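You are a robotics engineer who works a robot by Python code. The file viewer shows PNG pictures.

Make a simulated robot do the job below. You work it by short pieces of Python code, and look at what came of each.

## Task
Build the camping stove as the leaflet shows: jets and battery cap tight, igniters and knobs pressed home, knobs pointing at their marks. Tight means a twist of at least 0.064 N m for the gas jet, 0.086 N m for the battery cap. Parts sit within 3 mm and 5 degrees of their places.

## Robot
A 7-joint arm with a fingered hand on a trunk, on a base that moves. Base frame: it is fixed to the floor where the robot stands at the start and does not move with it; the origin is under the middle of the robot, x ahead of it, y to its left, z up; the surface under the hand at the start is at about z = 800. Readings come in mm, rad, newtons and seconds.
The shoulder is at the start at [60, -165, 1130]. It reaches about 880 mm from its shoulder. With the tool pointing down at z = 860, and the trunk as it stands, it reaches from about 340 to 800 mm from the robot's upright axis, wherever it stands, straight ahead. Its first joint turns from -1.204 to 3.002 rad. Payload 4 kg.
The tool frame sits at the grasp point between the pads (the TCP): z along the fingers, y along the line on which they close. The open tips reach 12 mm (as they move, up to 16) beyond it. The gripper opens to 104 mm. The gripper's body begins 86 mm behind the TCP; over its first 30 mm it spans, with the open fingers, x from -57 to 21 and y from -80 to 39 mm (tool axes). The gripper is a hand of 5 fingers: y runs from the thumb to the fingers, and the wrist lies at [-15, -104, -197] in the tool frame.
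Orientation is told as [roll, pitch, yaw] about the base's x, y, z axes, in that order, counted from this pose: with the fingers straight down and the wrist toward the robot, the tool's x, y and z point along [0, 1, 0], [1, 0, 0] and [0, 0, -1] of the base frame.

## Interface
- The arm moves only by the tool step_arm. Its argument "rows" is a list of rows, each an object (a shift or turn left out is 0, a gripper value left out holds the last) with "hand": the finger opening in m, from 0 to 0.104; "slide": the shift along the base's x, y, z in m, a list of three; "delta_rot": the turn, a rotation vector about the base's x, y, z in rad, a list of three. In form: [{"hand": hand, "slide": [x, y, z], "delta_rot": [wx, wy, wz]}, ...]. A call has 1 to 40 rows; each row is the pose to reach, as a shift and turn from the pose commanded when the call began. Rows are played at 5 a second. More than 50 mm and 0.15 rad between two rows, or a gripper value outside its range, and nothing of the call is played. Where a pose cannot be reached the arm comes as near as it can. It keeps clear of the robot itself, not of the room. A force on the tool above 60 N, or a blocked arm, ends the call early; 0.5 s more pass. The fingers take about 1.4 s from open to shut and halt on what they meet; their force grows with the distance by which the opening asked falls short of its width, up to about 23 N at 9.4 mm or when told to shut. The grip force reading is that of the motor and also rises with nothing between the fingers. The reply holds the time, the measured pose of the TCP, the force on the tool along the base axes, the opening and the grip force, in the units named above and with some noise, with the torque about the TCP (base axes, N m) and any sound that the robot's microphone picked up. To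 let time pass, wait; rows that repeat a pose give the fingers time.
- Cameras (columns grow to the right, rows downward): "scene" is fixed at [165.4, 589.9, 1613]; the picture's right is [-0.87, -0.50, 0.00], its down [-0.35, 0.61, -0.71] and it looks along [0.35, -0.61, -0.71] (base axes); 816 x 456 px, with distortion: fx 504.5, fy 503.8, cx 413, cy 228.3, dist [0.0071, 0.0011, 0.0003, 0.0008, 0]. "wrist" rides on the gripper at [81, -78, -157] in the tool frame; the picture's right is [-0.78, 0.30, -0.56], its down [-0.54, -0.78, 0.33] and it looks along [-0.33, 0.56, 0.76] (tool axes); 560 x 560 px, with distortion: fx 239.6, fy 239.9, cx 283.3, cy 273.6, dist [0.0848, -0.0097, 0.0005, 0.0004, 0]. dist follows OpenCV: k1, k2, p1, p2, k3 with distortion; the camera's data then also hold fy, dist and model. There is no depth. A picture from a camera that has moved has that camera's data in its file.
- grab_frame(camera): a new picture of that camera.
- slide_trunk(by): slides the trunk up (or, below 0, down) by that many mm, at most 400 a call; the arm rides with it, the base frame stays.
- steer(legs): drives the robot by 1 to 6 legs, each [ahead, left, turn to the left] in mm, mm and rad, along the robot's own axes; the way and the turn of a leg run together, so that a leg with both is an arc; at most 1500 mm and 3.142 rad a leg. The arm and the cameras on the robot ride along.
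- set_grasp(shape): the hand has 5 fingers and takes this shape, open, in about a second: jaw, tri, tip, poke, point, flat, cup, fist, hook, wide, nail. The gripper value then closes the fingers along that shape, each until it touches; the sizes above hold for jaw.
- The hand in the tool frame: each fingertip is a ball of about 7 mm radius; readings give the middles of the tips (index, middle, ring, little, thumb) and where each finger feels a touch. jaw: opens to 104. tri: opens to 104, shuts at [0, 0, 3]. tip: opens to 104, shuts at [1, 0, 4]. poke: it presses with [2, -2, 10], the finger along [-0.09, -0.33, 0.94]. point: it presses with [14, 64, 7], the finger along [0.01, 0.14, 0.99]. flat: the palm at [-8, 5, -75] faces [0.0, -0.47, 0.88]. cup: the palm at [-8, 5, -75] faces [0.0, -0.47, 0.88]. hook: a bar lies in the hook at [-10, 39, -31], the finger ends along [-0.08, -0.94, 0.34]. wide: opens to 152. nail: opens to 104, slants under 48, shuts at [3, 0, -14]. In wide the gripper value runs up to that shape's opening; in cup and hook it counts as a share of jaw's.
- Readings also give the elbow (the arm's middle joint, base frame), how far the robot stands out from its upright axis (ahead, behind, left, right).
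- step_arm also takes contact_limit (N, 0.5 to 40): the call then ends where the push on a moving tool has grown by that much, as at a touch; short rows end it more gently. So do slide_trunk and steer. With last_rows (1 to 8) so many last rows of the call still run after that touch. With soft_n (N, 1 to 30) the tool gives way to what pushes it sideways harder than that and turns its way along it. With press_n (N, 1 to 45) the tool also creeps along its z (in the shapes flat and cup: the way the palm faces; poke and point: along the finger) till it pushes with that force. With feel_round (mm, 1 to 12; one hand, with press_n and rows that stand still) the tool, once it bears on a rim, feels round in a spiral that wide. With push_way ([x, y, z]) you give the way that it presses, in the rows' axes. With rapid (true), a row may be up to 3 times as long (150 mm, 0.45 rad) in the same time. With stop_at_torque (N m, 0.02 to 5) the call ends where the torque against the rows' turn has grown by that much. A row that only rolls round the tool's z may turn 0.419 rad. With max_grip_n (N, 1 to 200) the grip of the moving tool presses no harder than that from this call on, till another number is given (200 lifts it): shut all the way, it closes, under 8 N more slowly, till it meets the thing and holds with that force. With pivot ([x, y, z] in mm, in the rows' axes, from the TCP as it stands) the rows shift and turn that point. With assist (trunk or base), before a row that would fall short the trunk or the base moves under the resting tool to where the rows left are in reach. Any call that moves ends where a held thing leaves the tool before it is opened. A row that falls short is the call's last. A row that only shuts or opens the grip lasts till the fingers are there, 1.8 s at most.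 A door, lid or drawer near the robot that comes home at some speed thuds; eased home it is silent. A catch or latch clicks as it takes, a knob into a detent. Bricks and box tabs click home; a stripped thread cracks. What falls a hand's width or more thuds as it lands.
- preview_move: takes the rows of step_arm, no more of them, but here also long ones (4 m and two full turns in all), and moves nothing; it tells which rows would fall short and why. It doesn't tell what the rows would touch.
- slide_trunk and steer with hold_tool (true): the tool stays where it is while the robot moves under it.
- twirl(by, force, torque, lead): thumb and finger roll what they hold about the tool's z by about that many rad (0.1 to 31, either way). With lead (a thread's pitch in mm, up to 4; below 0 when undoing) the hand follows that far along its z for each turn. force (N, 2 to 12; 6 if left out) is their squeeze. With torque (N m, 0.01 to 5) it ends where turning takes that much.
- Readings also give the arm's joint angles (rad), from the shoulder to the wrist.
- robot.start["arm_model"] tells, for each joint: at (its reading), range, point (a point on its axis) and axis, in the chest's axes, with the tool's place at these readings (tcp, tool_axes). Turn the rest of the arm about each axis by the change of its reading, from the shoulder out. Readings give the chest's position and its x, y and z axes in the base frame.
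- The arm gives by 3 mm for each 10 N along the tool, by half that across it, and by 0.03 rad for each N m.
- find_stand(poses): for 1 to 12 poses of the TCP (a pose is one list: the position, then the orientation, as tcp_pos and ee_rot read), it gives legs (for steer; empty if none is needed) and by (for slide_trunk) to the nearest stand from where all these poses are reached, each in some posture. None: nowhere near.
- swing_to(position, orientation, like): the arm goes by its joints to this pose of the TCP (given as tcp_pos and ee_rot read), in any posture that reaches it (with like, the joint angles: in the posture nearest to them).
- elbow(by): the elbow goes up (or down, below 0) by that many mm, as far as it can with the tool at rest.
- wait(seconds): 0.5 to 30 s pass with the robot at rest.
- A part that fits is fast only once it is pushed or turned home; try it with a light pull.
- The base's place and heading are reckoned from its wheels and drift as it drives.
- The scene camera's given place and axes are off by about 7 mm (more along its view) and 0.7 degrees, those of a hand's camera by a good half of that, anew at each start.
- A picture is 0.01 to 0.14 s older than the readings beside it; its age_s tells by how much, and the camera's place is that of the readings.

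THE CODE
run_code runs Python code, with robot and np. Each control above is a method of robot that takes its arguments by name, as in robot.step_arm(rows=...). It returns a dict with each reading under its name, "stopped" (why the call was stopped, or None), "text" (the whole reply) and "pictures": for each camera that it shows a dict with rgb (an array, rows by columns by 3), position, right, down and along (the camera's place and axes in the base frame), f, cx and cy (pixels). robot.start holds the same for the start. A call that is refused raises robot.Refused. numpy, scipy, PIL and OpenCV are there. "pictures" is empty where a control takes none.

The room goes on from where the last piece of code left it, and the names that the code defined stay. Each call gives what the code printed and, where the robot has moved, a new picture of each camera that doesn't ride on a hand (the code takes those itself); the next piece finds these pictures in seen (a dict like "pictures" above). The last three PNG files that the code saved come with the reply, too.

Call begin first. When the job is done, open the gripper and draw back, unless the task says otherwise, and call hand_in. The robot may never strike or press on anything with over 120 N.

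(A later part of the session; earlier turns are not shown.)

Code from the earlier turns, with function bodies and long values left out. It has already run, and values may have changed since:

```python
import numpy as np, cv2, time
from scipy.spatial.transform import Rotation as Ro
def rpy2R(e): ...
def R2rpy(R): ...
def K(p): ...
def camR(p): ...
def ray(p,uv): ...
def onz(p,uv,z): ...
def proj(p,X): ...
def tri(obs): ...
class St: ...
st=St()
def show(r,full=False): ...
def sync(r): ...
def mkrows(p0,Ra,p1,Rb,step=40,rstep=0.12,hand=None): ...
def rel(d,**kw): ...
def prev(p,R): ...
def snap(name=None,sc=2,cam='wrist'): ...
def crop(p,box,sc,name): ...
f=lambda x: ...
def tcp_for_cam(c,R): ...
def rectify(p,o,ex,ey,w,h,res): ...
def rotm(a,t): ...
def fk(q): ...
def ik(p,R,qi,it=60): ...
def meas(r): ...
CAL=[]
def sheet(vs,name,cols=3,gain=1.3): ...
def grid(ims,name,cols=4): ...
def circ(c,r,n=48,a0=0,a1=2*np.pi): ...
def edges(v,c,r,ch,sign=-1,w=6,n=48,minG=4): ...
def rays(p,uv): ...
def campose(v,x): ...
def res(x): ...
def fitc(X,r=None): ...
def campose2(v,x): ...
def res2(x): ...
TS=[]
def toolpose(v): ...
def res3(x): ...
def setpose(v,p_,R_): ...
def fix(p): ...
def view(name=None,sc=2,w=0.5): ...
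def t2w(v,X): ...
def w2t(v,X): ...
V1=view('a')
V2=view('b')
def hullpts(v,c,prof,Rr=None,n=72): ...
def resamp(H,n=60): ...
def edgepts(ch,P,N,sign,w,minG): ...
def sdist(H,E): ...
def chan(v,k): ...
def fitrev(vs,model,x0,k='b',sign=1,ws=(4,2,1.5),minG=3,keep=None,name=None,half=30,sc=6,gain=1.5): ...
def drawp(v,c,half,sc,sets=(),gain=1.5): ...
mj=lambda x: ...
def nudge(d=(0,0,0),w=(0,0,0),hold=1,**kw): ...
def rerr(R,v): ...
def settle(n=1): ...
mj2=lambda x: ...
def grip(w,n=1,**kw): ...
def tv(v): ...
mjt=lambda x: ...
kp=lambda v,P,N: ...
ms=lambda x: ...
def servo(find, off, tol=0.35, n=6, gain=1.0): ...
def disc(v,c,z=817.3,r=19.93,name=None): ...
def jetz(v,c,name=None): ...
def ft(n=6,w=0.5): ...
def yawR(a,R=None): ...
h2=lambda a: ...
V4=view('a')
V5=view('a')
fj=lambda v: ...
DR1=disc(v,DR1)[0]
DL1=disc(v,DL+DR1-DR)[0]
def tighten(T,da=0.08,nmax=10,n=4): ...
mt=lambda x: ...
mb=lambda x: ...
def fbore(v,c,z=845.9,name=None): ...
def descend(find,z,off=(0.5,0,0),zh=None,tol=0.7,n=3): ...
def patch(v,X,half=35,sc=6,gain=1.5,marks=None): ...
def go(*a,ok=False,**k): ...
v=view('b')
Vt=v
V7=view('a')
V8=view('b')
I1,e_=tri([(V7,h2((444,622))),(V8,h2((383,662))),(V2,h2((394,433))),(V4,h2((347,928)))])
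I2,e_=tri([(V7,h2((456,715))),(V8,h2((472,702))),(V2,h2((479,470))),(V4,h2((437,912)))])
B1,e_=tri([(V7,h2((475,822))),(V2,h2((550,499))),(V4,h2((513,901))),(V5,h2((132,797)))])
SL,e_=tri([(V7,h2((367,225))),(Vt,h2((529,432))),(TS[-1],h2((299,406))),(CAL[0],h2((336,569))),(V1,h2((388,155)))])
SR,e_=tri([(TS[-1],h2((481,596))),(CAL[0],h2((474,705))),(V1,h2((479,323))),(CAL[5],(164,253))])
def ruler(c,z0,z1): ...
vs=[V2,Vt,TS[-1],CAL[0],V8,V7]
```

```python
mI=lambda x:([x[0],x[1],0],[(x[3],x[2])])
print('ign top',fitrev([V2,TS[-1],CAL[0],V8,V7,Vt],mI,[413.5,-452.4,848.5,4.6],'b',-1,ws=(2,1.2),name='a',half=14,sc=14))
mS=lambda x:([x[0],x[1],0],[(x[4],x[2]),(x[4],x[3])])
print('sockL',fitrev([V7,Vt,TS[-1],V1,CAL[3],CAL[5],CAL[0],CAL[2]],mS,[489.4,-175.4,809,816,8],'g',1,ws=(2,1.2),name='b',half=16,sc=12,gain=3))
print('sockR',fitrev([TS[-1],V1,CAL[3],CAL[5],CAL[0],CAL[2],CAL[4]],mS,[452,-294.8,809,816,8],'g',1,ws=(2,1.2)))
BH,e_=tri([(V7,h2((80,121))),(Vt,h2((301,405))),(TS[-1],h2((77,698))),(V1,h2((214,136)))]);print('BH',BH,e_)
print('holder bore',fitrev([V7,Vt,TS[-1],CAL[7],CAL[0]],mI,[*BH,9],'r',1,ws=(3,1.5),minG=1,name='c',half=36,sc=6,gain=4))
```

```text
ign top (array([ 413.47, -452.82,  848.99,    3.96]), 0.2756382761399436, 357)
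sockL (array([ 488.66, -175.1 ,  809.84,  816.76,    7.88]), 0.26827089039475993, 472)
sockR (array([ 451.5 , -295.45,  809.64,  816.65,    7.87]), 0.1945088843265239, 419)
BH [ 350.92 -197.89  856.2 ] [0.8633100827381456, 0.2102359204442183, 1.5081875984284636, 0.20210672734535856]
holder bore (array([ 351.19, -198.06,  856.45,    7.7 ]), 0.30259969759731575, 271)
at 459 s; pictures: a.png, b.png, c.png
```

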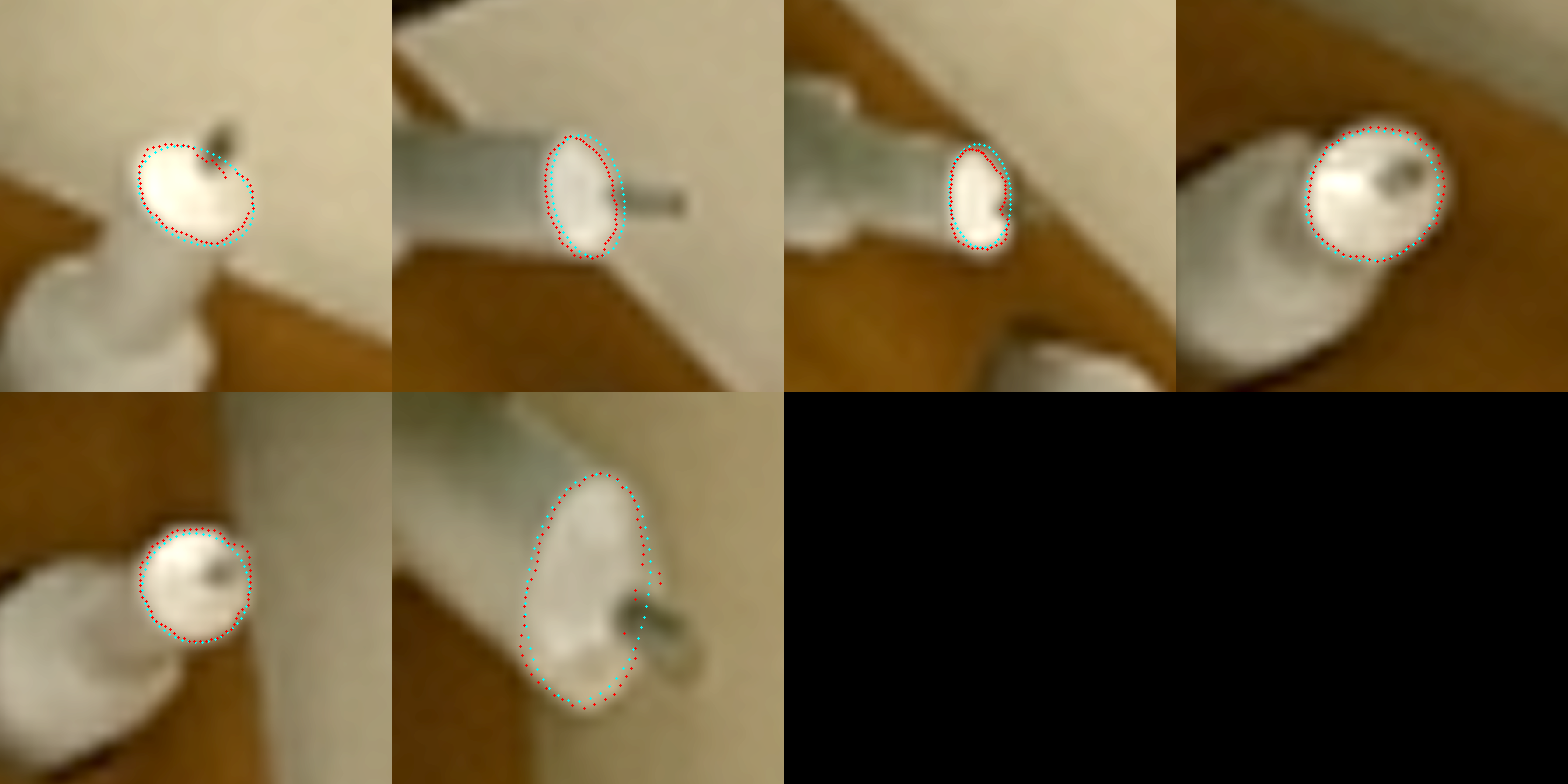

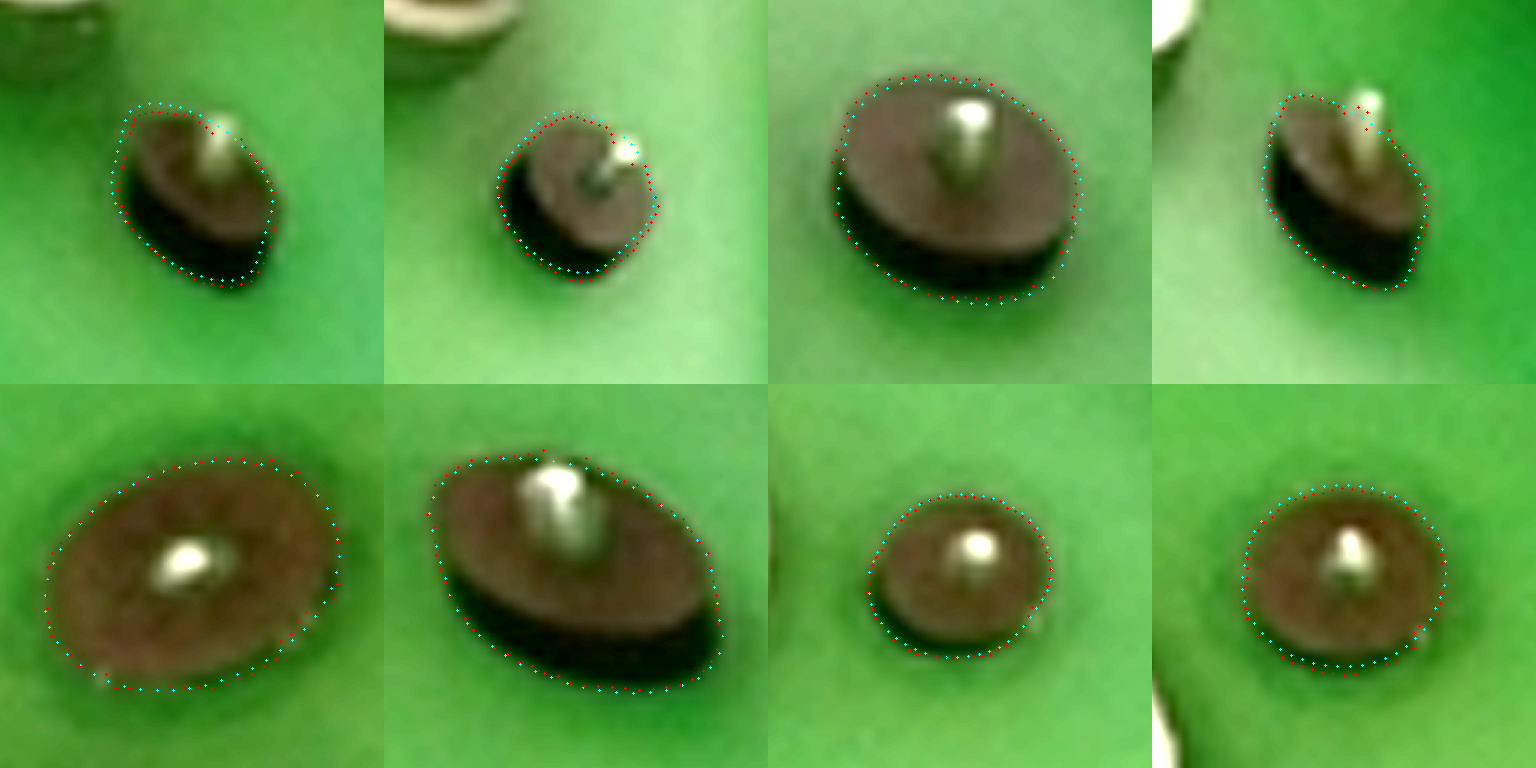

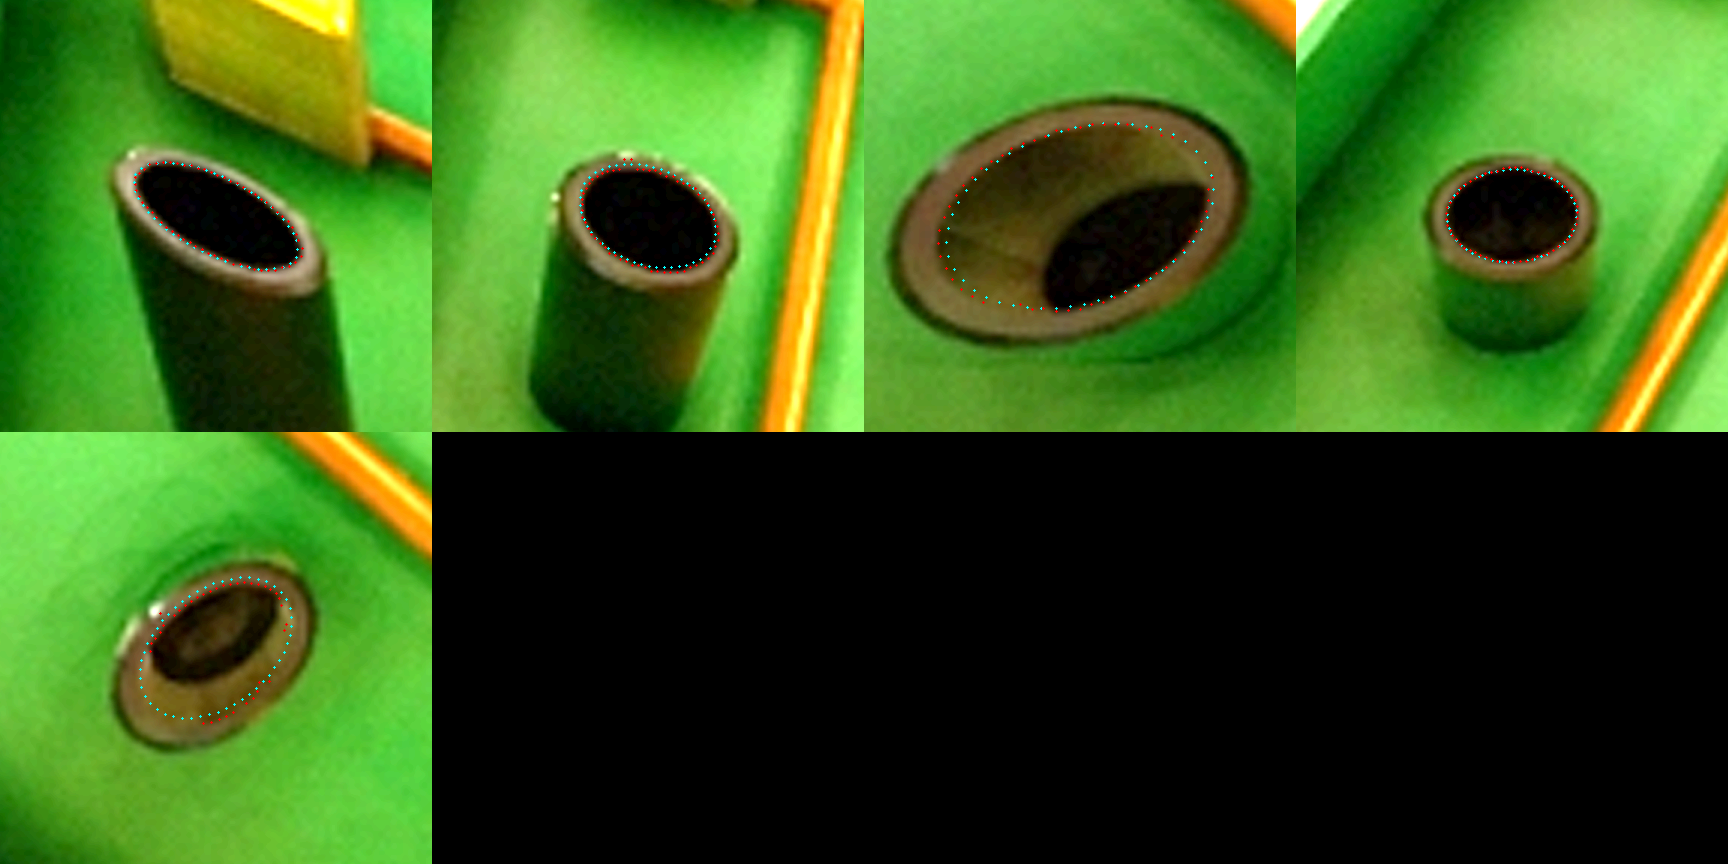

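```python
SL=np.array([488.9,-175.2,816.7]);SR=np.array([451.7,-295.4,816.7]);BH=np.array([351.2,-198.1,856.5])
go([391.5,-540.2,915],rpy2R([0,0,0.1]),hand=30); settle()
go([391.5,-540.2,875],step=15)
v=view()
print(fitrev([V7,V2,V4,V5,v],mI,[391.5,-540.2,850.5,7.2],'b',-1,ws=(2,1.2),name='a',half=20,sc=10))
grid([patch(v,[391.5,-540.2,840],45,9,1.8,marks=ruler([391.5,-540.2],800,860))],'b',1)
```

```text
t=460.2 pos=[389.2, -541.3, 914.4] rot=[-0.005, -0.001, 0.093] F=[-0.2, 0.0, -0.1] T=[0.03, 0.01, -0.01] w=31.4 gf=0.0 stop=None joints allow a turn about the tool's z of: [2.094, -0.349]
t=463.1 pos=[392.0, -539.7, 875.3] rot=[-0.003, 0.0, 0.103] F=[0.3, -0.6, -0.5] T=[0.02, -0.01, 0.02] w=31.4 gf=0.0 stop=None joints allow a turn about the tool's z of: [2.094, -0.349]
(array([ 390.38, -539.57,  852.93,    6.99]), 0.22039290161609415, 267)
at 464 s; pictures: scene, a.png, b.png
```

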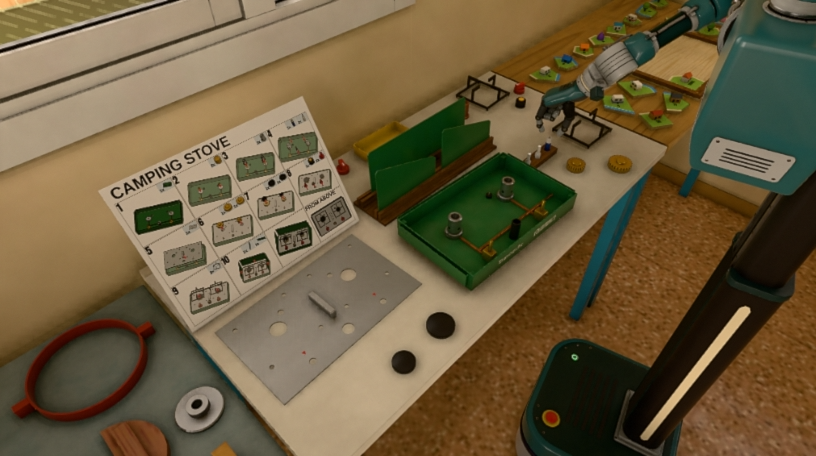

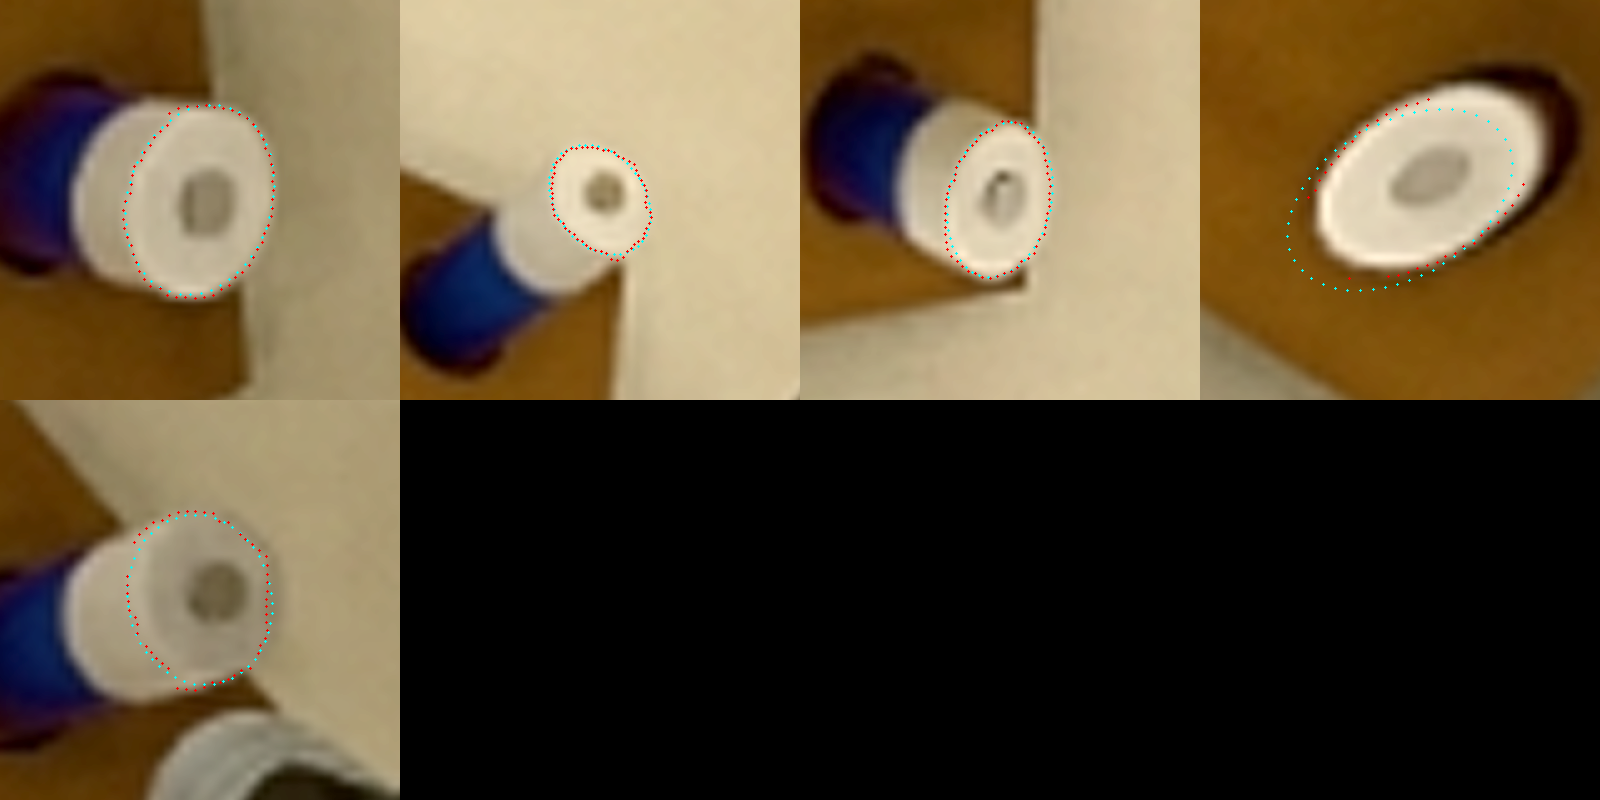

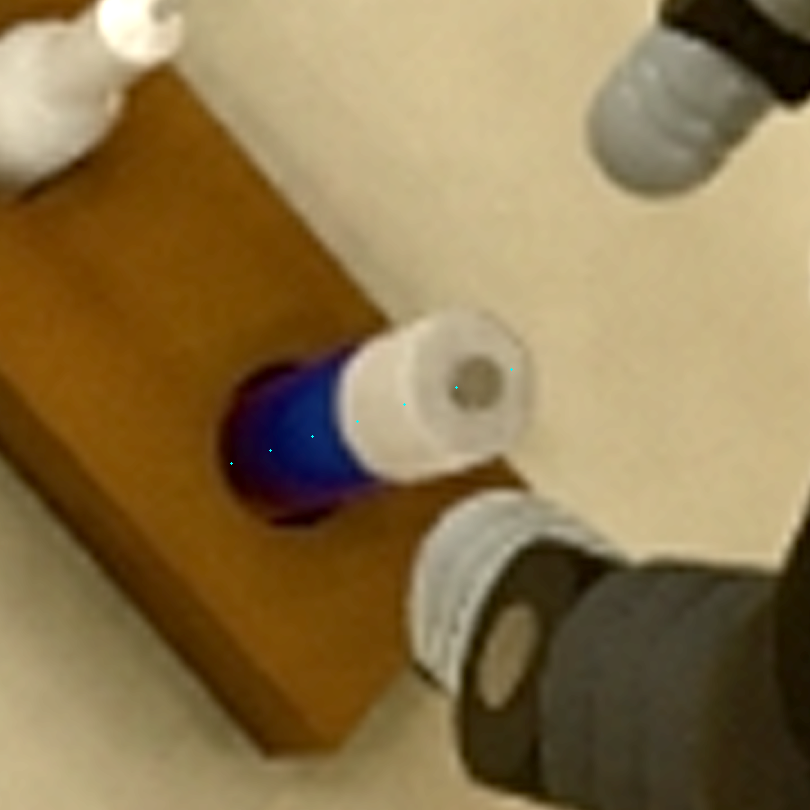

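```python
def blob(v,X,rad,k='b',sign=-1,it=4):
    ch=chan(v,k)*sign; c=proj(v,X)[0]
    for i in range(it):
        y,x=np.mgrid[int(c[1]-rad-1):int(c[1]+rad+2),int(c[0]-rad-1):int(c[0]+rad+2)]
        m=np.hypot(x-c[0],y-c[1])<=rad; a=ch[y,x]
        lo=np.percentile(a[m],35); hi=np.percentile(a[m],95)
        w=np.clip((a-(lo+0.4*(hi-lo)))/(hi-lo),0,0.4)*m
        c=np.array([(w*x).sum(),(w*y).sum()])/w.sum()
    return c
vs=[V7,V2,V4,v]; obs=[(u,blob(u,[391,-540,853.8],4.5)) for u in vs]; B1,e_=tri(obs); print(B1,e_)
fb=lambda v: onz(v,blob(v,B1,5.5),B1[2])
Vp=descend(fb,850.5,off=(0.5,0,0),zh=868)
ZB=Vp['p'][2]-B1[2]; print(w2t(Vp,fb(Vp)))
grip(0,2,max_grip_n=7)
Vg=view()
rel([0,0,30],step=5,contact_limit=4)
Vh=view()
grid([patch(tv(v),[0,0,20],45,7,1.8) for v in (Vp,Vg,Vh)],'a',3)
```

```text
[ 390.84 -540.01  853.57] [0.6393858941554778, 0.18058054854760078, 0.388080815759903, 0.6806634423957416]
t=464.3 pos=[391.1, -540.2, 868.2] rot=[-0.001, 0.0, 0.103] F=[0.1, -0.5, -0.3] T=[0.0, 0.03, -0.01] w=31.4 gf=0.1 stop=None joints allow a turn about the tool's z of: [2.094, -0.349]
servo 0 [ 390.75 -540.04  853.57] err [-0.87 -0.37] z 868.7 rot [ 2.09  0.63 -2.12]
servo 1 [ 390.75 -539.99  853.57] err [-0.98 -0.07] z 868.9 rot [ 3.25  0.82 -2.03]
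servo 2 [ 391.32 -539.66  853.57] err [0.3  0.66] z 867.9 rot [ 3.04  0.32 -2.84]
t=468.2 pos=[389.8, -540.7, 850.2] rot=[-0.001, 0.0, 0.103] F=[0.1, 0.2, 0.1] T=[-0.01, 0.03, -0.04] w=31.4 gf=0.0 stop=None joints allow a turn about the tool's z of: [2.094, -0.349]
servo 0 [ 391.25 -540.31  853.57] err [ 0.74 -0.59] z 850.4 rot [ 1.34  0.71 -3.14]
servo 1 [ 391.14 -539.89  853.57] err [0.57 0.02] z 850.5 rot [ 2.46  0.85 -3.1 ]
[ 0.45  0.57 -3.1 ]
t=471.6 pos=[389.9, -540.9, 850.5] rot=[-0.003, 0.0, 0.103] F=[-0.2, -0.2, 0.3] T=[-0.01, -0.02, 0.02] w=9.8 gf=7.3 stop=None mean force: [0.13, -0.04, 0.31] | touch: [[2.1, 6.2, 3.9], -, -, -, [2.6, -7.8, 2.9]] | joints allow a turn about the tool's z of: [2.094, -0.349]
t=473.8 pos=[391.8, -542.3, 881.7] rot=[-0.003, -0.001, 0.103] F=[0.8, -0.3, 0.7] T=[-0.01, 0.05, 0.01] w=9.1 gf=7.6 stop=None touch: [[2.1, 5.9, 3.9], -, -, -, [0.4, -7.5, 2.2]] | joints allow a turn about the tool's z of: [2.094, -0.349]
at 474 s; pictures: scene, a.png
```

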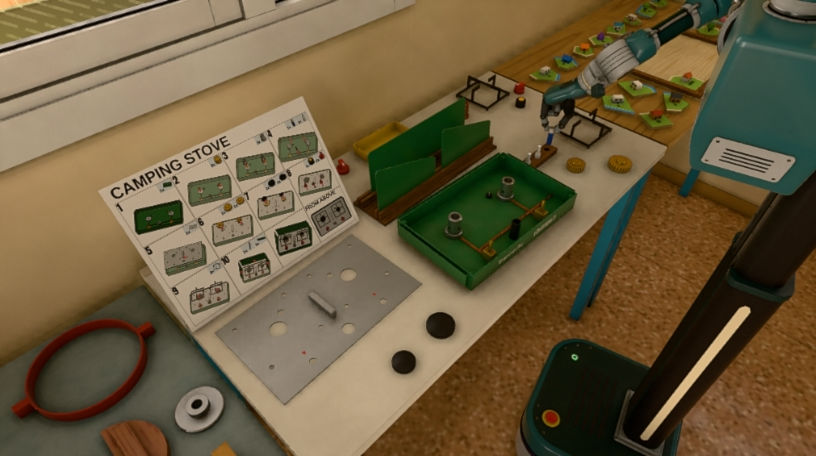

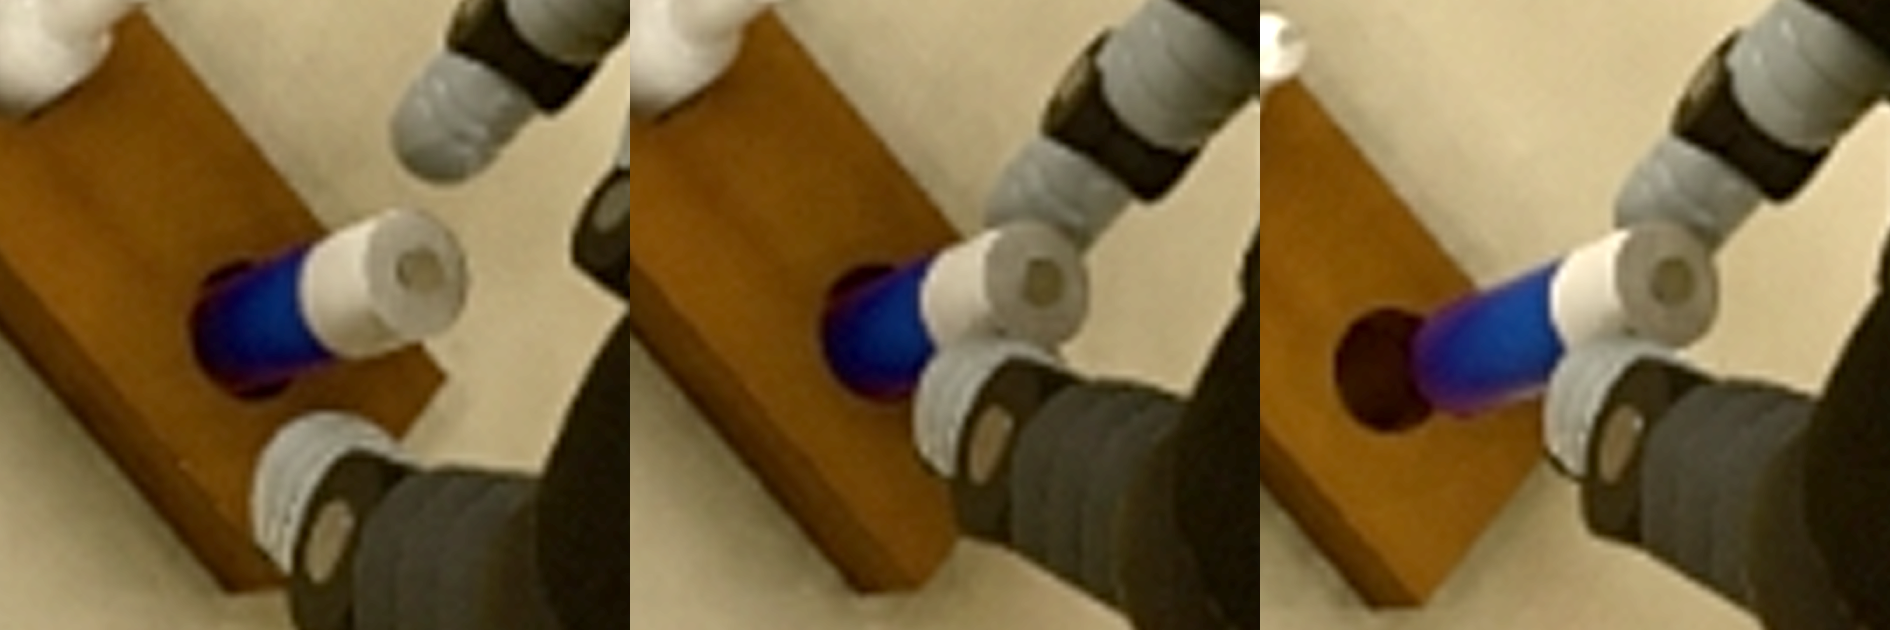

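```python
go([330,-470,940])
Vh=view()
def axis_model(top,L,prof):
    def m(x):
        d=np.array([x[0]-top[0],x[1]-top[1],L]); d/=np.linalg.norm(d)
        w=np.cross([0,0,1],d); Rr=Ro.from_rotvec(w).as_matrix()
        return (top,prof,Rr)
    return m
def batpose(v,name=None,k='l',sign=1):
    u=tv(v); top=onz(u,blob(u,[0.5,-1,ZB],5.5),ZB)
    kb=lambda v,P,N: (P[:,0]<proj(v,[0,0,24])[0][0])
    x,m,n_=fitrev([u],axis_model(top,51.2,[(7.1,1.2),(7.1,51.2)]),[0.5,0],k,sign,keep=kb,name=name,half=35,sc=10,ws=(3,2,1.5))
    return top,x,m,n_
print(batpose(Vh,'a'))
```

```text
t=475.5 pos=[340.6, -483.6, 932.9] rot=[0.005, -0.001, 0.11] F=[0.2, 0.8, -1.0] T=[0.01, 0.01, 0.03] w=9.1 gf=7.3 stop=None touch: [[1.5, 6.2, 4.0], -, -, -, [0.5, -8.1, 3.1]] | out of reach, approached as far as the arm can: row 3 (row 3: joint 4 at its end (1 is at the shoulder); short by 15.0 mm and 0.0 rad) | joints allow a turn about the tool's z of: [0.0, -0.524]
Traceback (most recent call last):
  File "code59", line 2, in <module>
    go([330,-470,940])
    ~~^^^^^^^^^^^^^^^^
  File "code53", line 7, in go
    if 'out of reach' in r['text']: raise Exception('fell short')
                                    ^^^^^^^^^^^^^^^^^^^^^^^^^^^^^
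Exception: fell short
at 475 s; pictures: scene
```

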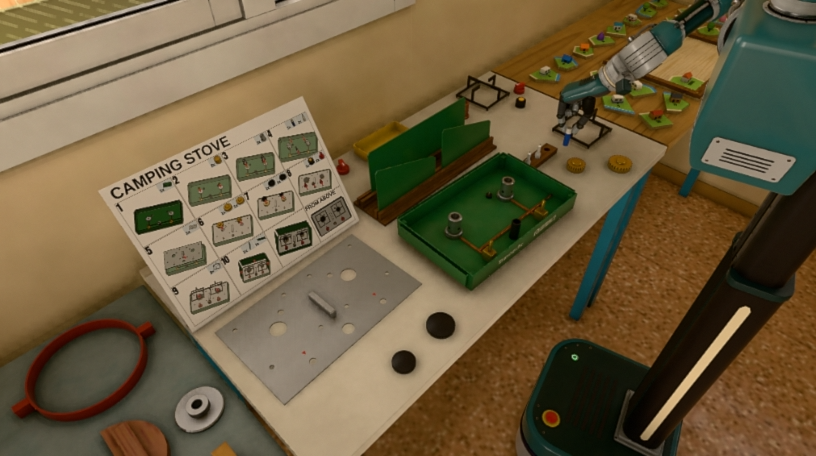

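```python
Vh=view()
def axis_model(top,L,prof):
    def m(x):
        d=np.array([x[0]-top[0],x[1]-top[1],L]); d/=np.linalg.norm(d)
        w=np.cross([0,0,1],d); Rr=Ro.from_rotvec(w).as_matrix()
        return (top,prof,Rr)
    return m
def batpose(v,name=None,k='l',sign=1):
    u=tv(v); top=onz(u,blob(u,[0.5,-1,ZB],5.5),ZB)
    kb=lambda v,P,N: (P[:,0]<proj(v,[0,0,24])[0][0])
    x,m,n_=fitrev([u],axis_model(top,51.2,[(7.1,1.2),(7.1,51.2)]),[0.5,0],k,sign,keep=kb,name=name,half=35,sc=10,ws=(3,2,1.5))
    return top,x,m,n_
print(batpose(Vh,'a'))
r=robot.slide_trunk(by=90);show(r);sync(r)
R=rpy2R([0,0,0.8])
prev([351,-198,940],R); prev([351,-198,870],R)
```

```text
(array([ 0.92, -0.98, -3.1 ]), array([-1.87, -1.66]), 0.18698609447241665, 22)
t=477.7 pos=[340.1, -483.2, 1021.4] rot=[0.005, 0.0, 0.11] F=[0.4, 0.0, -1.2] T=[-0.01, -0.04, -0.04] w=9.1 gf=7.5 stop=None touch: [[2.3, 6.4, 4.3], -, -, -, [1.8, -8.3, 2.0]]
every row is in reach
fingertips at the last pose, as now bent (base frame): [[357.0, -190.0, 936.0], [355.0, -205.0, 999.0], [365.0, -219.0, 1007.0], [373.0, -227.0, 1012.0], [341.0, -208.0, 937.0]]
every row is in reach
fingertips at the last pose, as now bent (base frame): [[357.0, -190.0, 866.0], [355.0, -205.0, 929.0], [365.0, -219.0, 937.0], [373.0, -227.0, 942.0], [341.0, -208.0, 867.0]]
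at 478 s; pictures: scene, a.png
```

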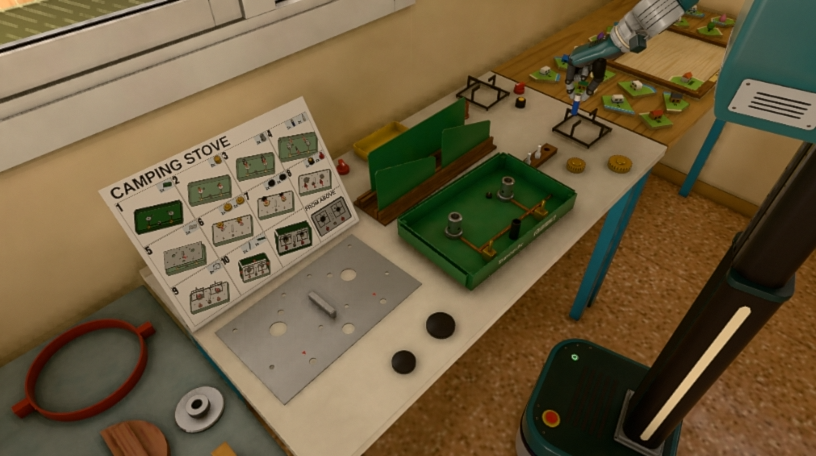

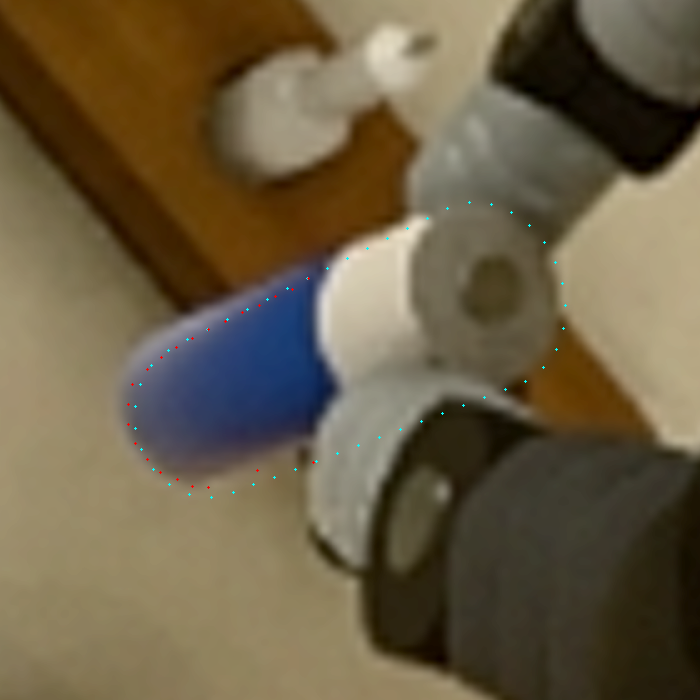

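```python
def batpose(v,name=None,k='rb',sign=1):
    u=tv(v); top=onz(u,blob(u,[0.5,-1,ZB],5.5),ZB)
    kb=lambda v,P,N: (P[:,0]<proj(v,[0,0,24])[0][0])
    x,m,n_=fitrev([u],axis_model(top,51.2,[(7.0,1.8),(7.0,51.2)]),[0.5,0],k,sign,keep=kb,name=name,half=35,sc=10,ws=(3,2,1.5))
    return top,x,m,n_
print(batpose(Vh,'a'))
go([380,-300,980],rpy2R([0,0,0.6]))
go([351,-198,950],R); settle()
go([351,-198,915],step=15,contact_limit=3)
v=view('c'); print(v['r']['joint angles'])
print(batpose(v,'b','b',-1))
```

```text
(array([ 0.92, -0.98, -3.1 ]), array([ 0.1 , -0.22]), 0.31851567521195534, 28)
t=479.3 pos=[379.4, -298.9, 979.7] rot=[0.002, -0.001, 0.595] F=[-1.0, -0.6, -0.3] T=[0.05, -0.02, -0.02] w=9.1 gf=7.3 stop=None touch: [[2.6, 6.2, 4.2], -, -, -, [-0.1, -7.9, 2.6]] | joints allow a turn about the tool's z of: [1.047, -4.189]
t=480.4 pos=[351.6, -197.3, 950.4] rot=[-0.003, -0.004, 0.798] F=[-0.1, -0.2, -0.5] T=[0.03, -0.02, -0.03] w=9.1 gf=7.2 stop=None touch: [[1.6, 6.7, 4.2], -, -, -, [1.2, -8.0, 2.7]] | joints allow a turn about the tool's z of: [1.745, -4.014]
t=483.4 pos=[348.2, -199.0, 915.0] rot=[0.002, 0.005, 0.796] F=[-0.4, -0.3, 0.5] T=[0.01, 0.02, -0.04] w=9.8 gf=7.0 stop=None touch: [[2.0, 5.7, 4.4], -, -, -, [2.6, -8.1, 4.0]] | joints allow a turn about the tool's z of: [1.745, -4.014]
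[0.497, 0.593, -1.321, 2.103, 0.26, -1.096, 0.635]
(array([-0.45, -1.55, -3.1 ]), array([ 0.89, -1.9 ]), 0.2541524621449014, 26)
at 484 s; pictures: scene, a.png, c.png, b.png
```

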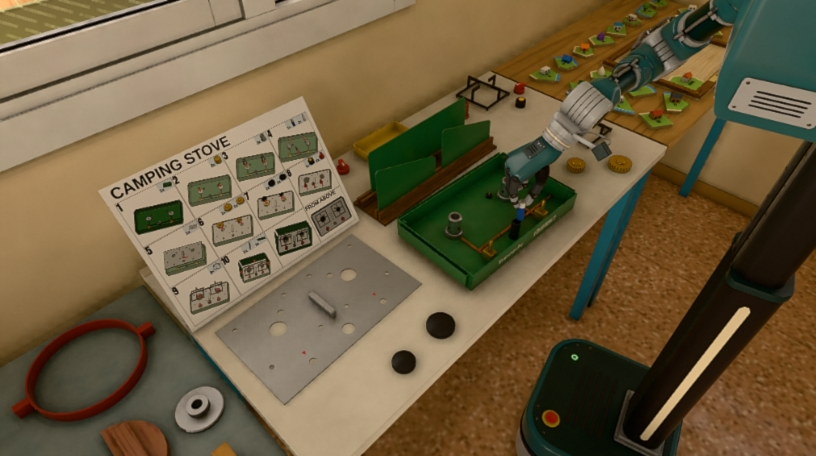

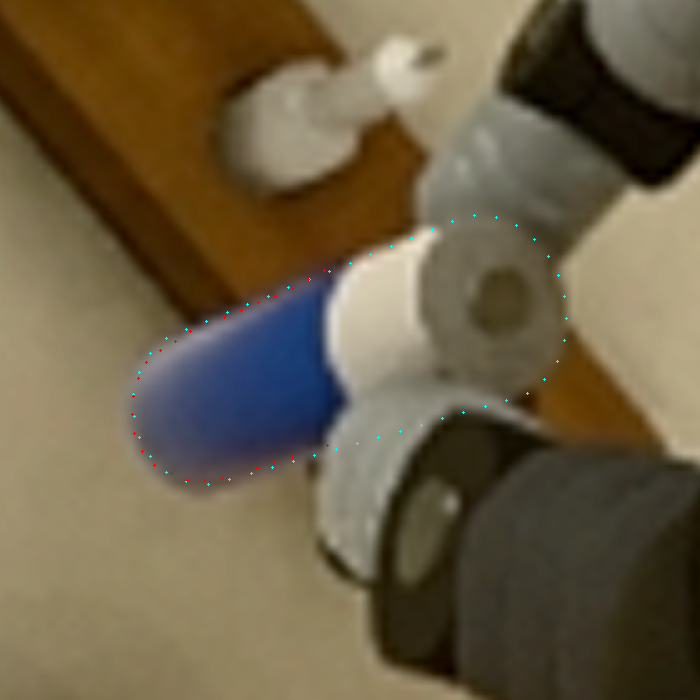

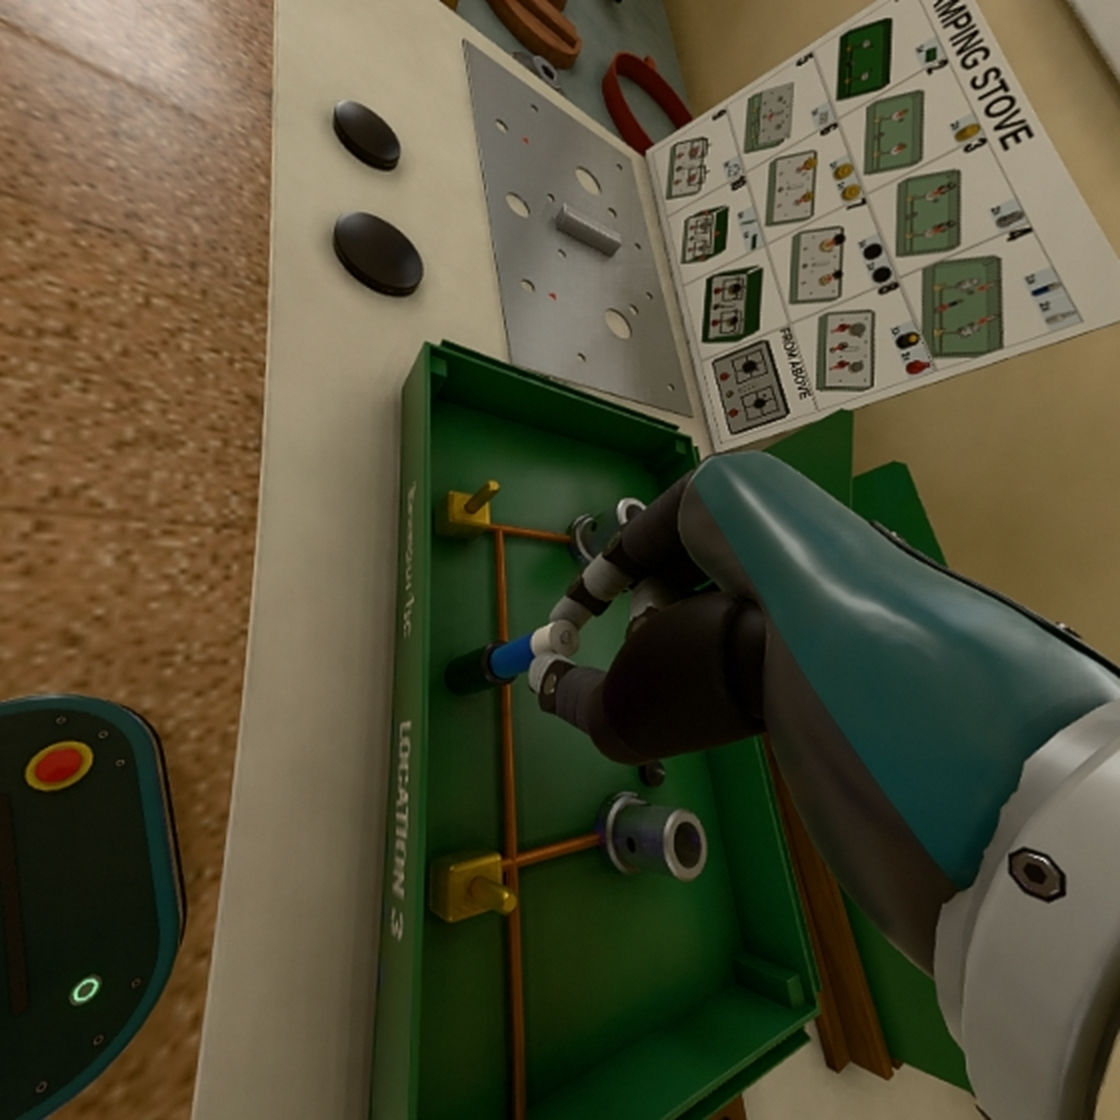

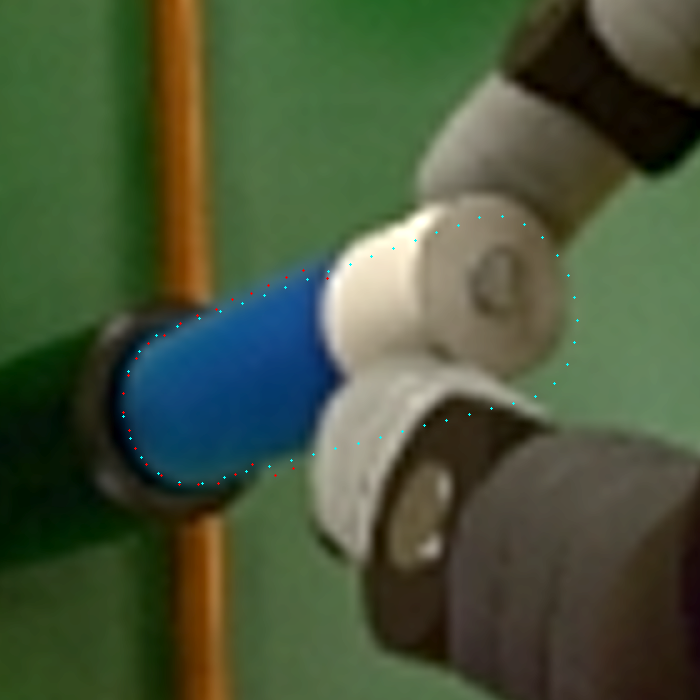

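```python
rel([0,0,14],step=14)
v=view()
def fhold(v,name=None):
    x,m,n_=fitrev([v],lambda x:([x[0],x[1],0],[(7.75,856.5)]),BH[:2],'r',1,ws=(3,1.5,1),minG=1,keep=lambda v,P,N:N[:,0]<0.5,name=name,half=25,sc=14,gain=4)
    return np.r_[x,856.5]
def batbot(v,name=None):
    u=tv(v); kb=lambda v,P,N: (P[:,0]<proj(v,[0,0,26])[0][0])
    x,m,n_=fitrev([u],axis_model(np.array([0.9,-1,ZB]),51.2,[(7.0,1.8),(7.0,51.2)]),[0.5,-1],'b',-1,keep=kb,name=name,half=35,sc=10,ws=(3,2,1.5))
    return np.r_[x,48.1]
c=fhold(v,'a'); b=batbot(v,'b'); print(c,b,t2w(v,b),w2t(v,c))
```

```text
t=484.6 pos=[349.7, -198.9, 928.8] rot=[0.0, 0.005, 0.796] F=[0.3, -0.7, -0.5] T=[0.0, 0.01, 0.04] w=9.0 gf=7.0 stop=None touch: [[1.6, 5.2, 4.4], -, -, -, [2.1, -8.7, 3.7]] | joints allow a turn about the tool's z of: [1.745, -4.014]
[ 350.76 -199.48  856.5 ] [ 1.04 -0.32 48.1 ] [[ 348.94 -198.37  881.26]] [-1.1   0.28 72.85]
at 485 s; pictures: scene, a.png, b.png
```

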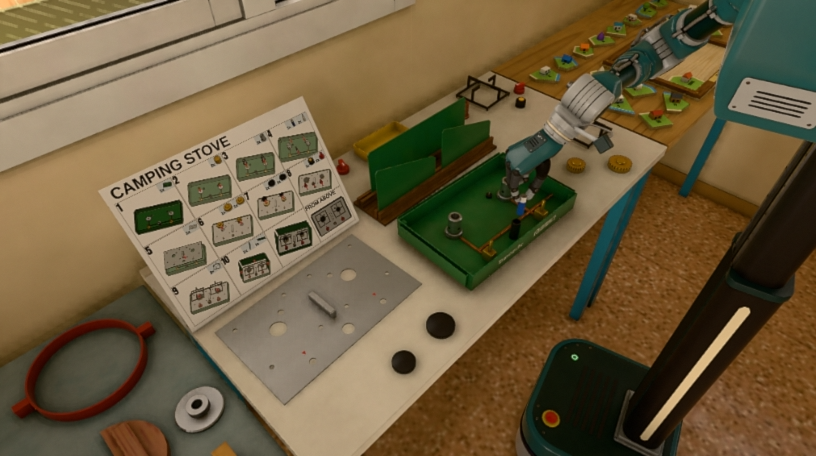

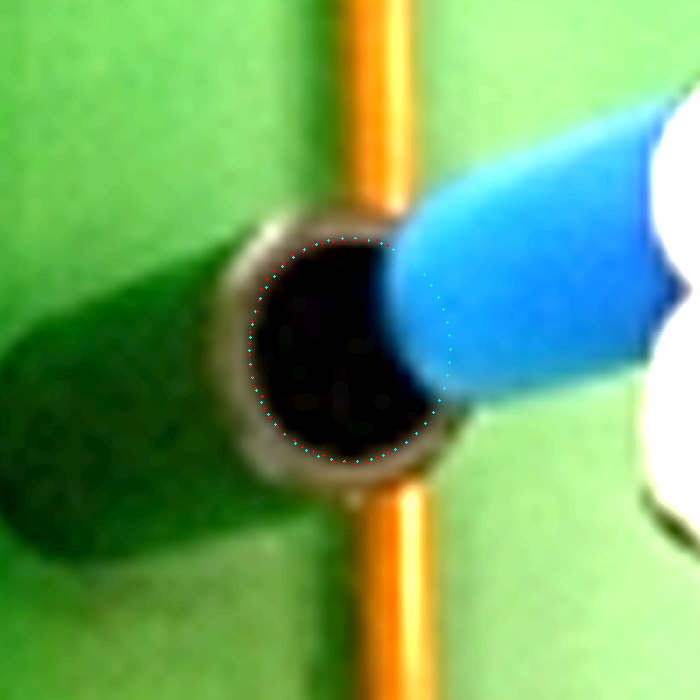

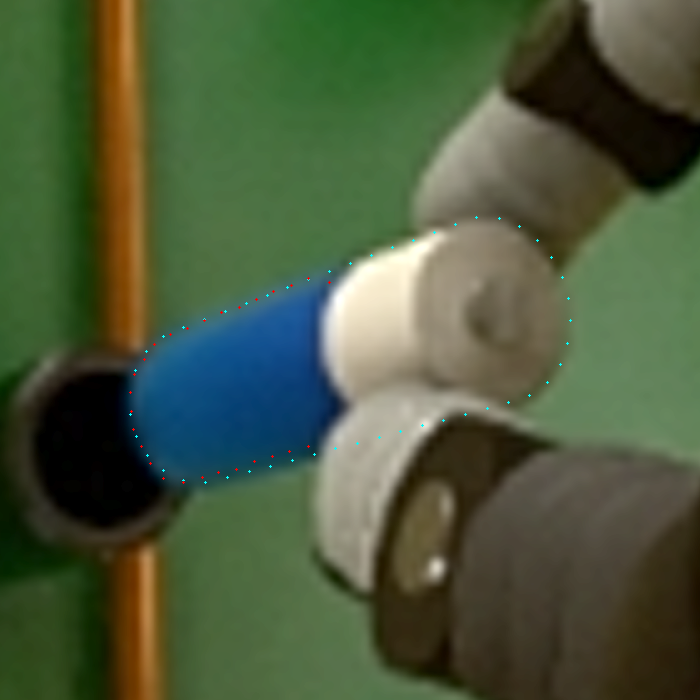

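```python
BH=c.copy()
OFF=np.array([1.0,-0.8,48.1])
rel([0,0,-8],step=8)
v,e=servo(fhold,OFF,tol=0.45,n=5)
rel([0,0,-11],step=4,contact_limit=2)
r=rel([0,0,-20],step=1.5,contact_limit=2)
v=view(); print(v['p'],v['r']['ft_force'])
grid([patch(tv(v),[0,0,25],40,9,2.2)],'a',1)
```

```text
t=485.6 pos=[350.2, -199.3, 922.4] rot=[0.002, 0.005, 0.796] F=[0.1, 0.0, 0.5] T=[0.03, 0.0, 0.01] w=9.0 gf=7.5 stop=None touch: [[1.8, 5.3, 3.8], -, -, -, [1.7, -9.4, 2.7]] | joints allow a turn about the tool's z of: [1.745, -4.014]
servo 0 [ 351.27 -199.2   856.5 ] err [ 3.18 -0.25] z 922.5 rot [ 2.44 -5.2   4.22]
servo 1 [ 350.94 -199.11  856.5 ] err [-0.7  -0.27] z 920.7 rot [ 2.59 -4.03  3.66]
servo 2 [ 351.84 -199.5   856.5 ] err [1.22 0.09] z 921.4 rot [ 2.43 -4.99  4.03]
servo 3 [ 351.51 -199.27  856.5 ] err [-0.69 -0.3 ] z 920.3 rot [ 2.65 -5.08  3.31]
servo 4 [ 351.26 -199.58  856.5 ] err [0.21 0.52] z 920.6 rot [ 2.28 -4.75  3.69]
t=492.1 pos=[352.8, -199.5, 909.3] rot=[0.002, 0.005, 0.796] F=[0.8, 0.2, -0.8] T=[-0.02, -0.02, -0.02] w=8.7 gf=6.7 stop=None touch: [[2.1, 5.2, 4.0], -, -, -, [2.0, -7.8, 2.9]] | joints allow a turn about the tool's z of: [1.745, -4.014]
t=495.3 pos=[352.4, -200.3, 890.0] rot=[0.002, 0.005, 0.796] F=[0.0, 0.6, 0.5] T=[-0.02, -0.02, 0.0] w=8.7 gf=7.2 stop=None touch: [[2.1, 6.6, 3.6], -, -, -, [0.8, -8.6, 2.8]] | joints allow a turn about the tool's z of: [1.92, -4.014]
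[ 351.97 -199.75  890.11] [0.3, -0.1, -0.3]
at 496 s; pictures: scene, a.png
```

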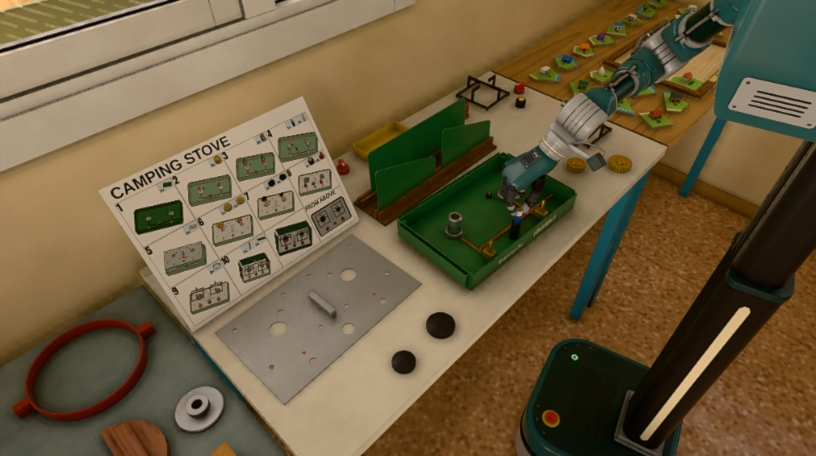

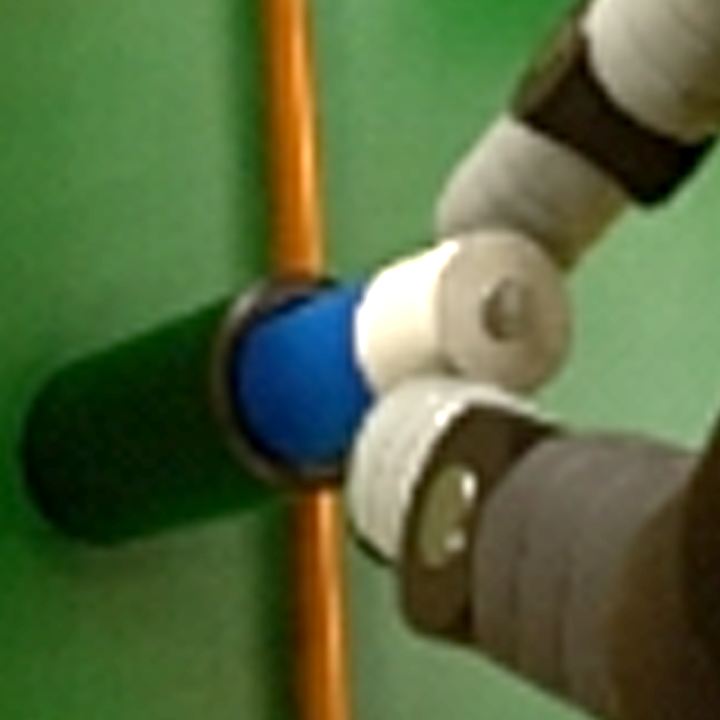

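```python
r=rel([0,0,-28],step=2.5,contact_limit=2)
print(r['text'].split('touch')[1][:80])
grip(26)
rel([0,0,25],step=10)
v=view(); grid([patch(v,BH,35,10,2.2,marks=ruler(BH,840,880))],'a',1)
```

```text
t=498.8 pos=[352.7, -200.1, 867.6] rot=[0.002, 0.005, 0.796] F=[0.0, 0.1, 0.1] T=[0.03, -0.04, -0.02] w=8.8 gf=6.8 stop=stopped in row 12: the force on the tool changed by as much as was asked; the commanded pose now lies on the row's line, as far along as the tool got touch: [[2.6, 6.0, 5.0], -, -, -, [2.0, -8.0, 3.1]] | joints allow a turn about the tool's z of: [1.92, -4.014] | stopped in row 12: the force on the tool changed by as much as was asked; the commanded pose now lies on the row's line, as far along as the tool got
: [[2.6, 6.0, 5.0], -, -, -, [2.0, -8.0, 3.1]]
joint angles: [0.454, 0.578, -1.3
t=500.2 pos=[352.5, -200.4, 867.6] rot=[0.002, 0.005, 0.796] F=[1.1, 0.1, -0.4] T=[0.02, -0.03, -0.01] w=25.4 gf=0.1 stop=None mean force: [0.31, -0.04, 0.11] | joints allow a turn about the tool's z of: [1.92, -4.014]
t=501.4 pos=[353.3, -201.0, 892.2] rot=[0.002, 0.005, 0.796] F=[-0.7, -0.1, 0.4] T=[0.03, -0.02, -0.01] w=25.6 gf=0.1 stop=None joints allow a turn about the tool's z of: [1.92, -4.014]
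at 502 s; pictures: scene, a.png
```

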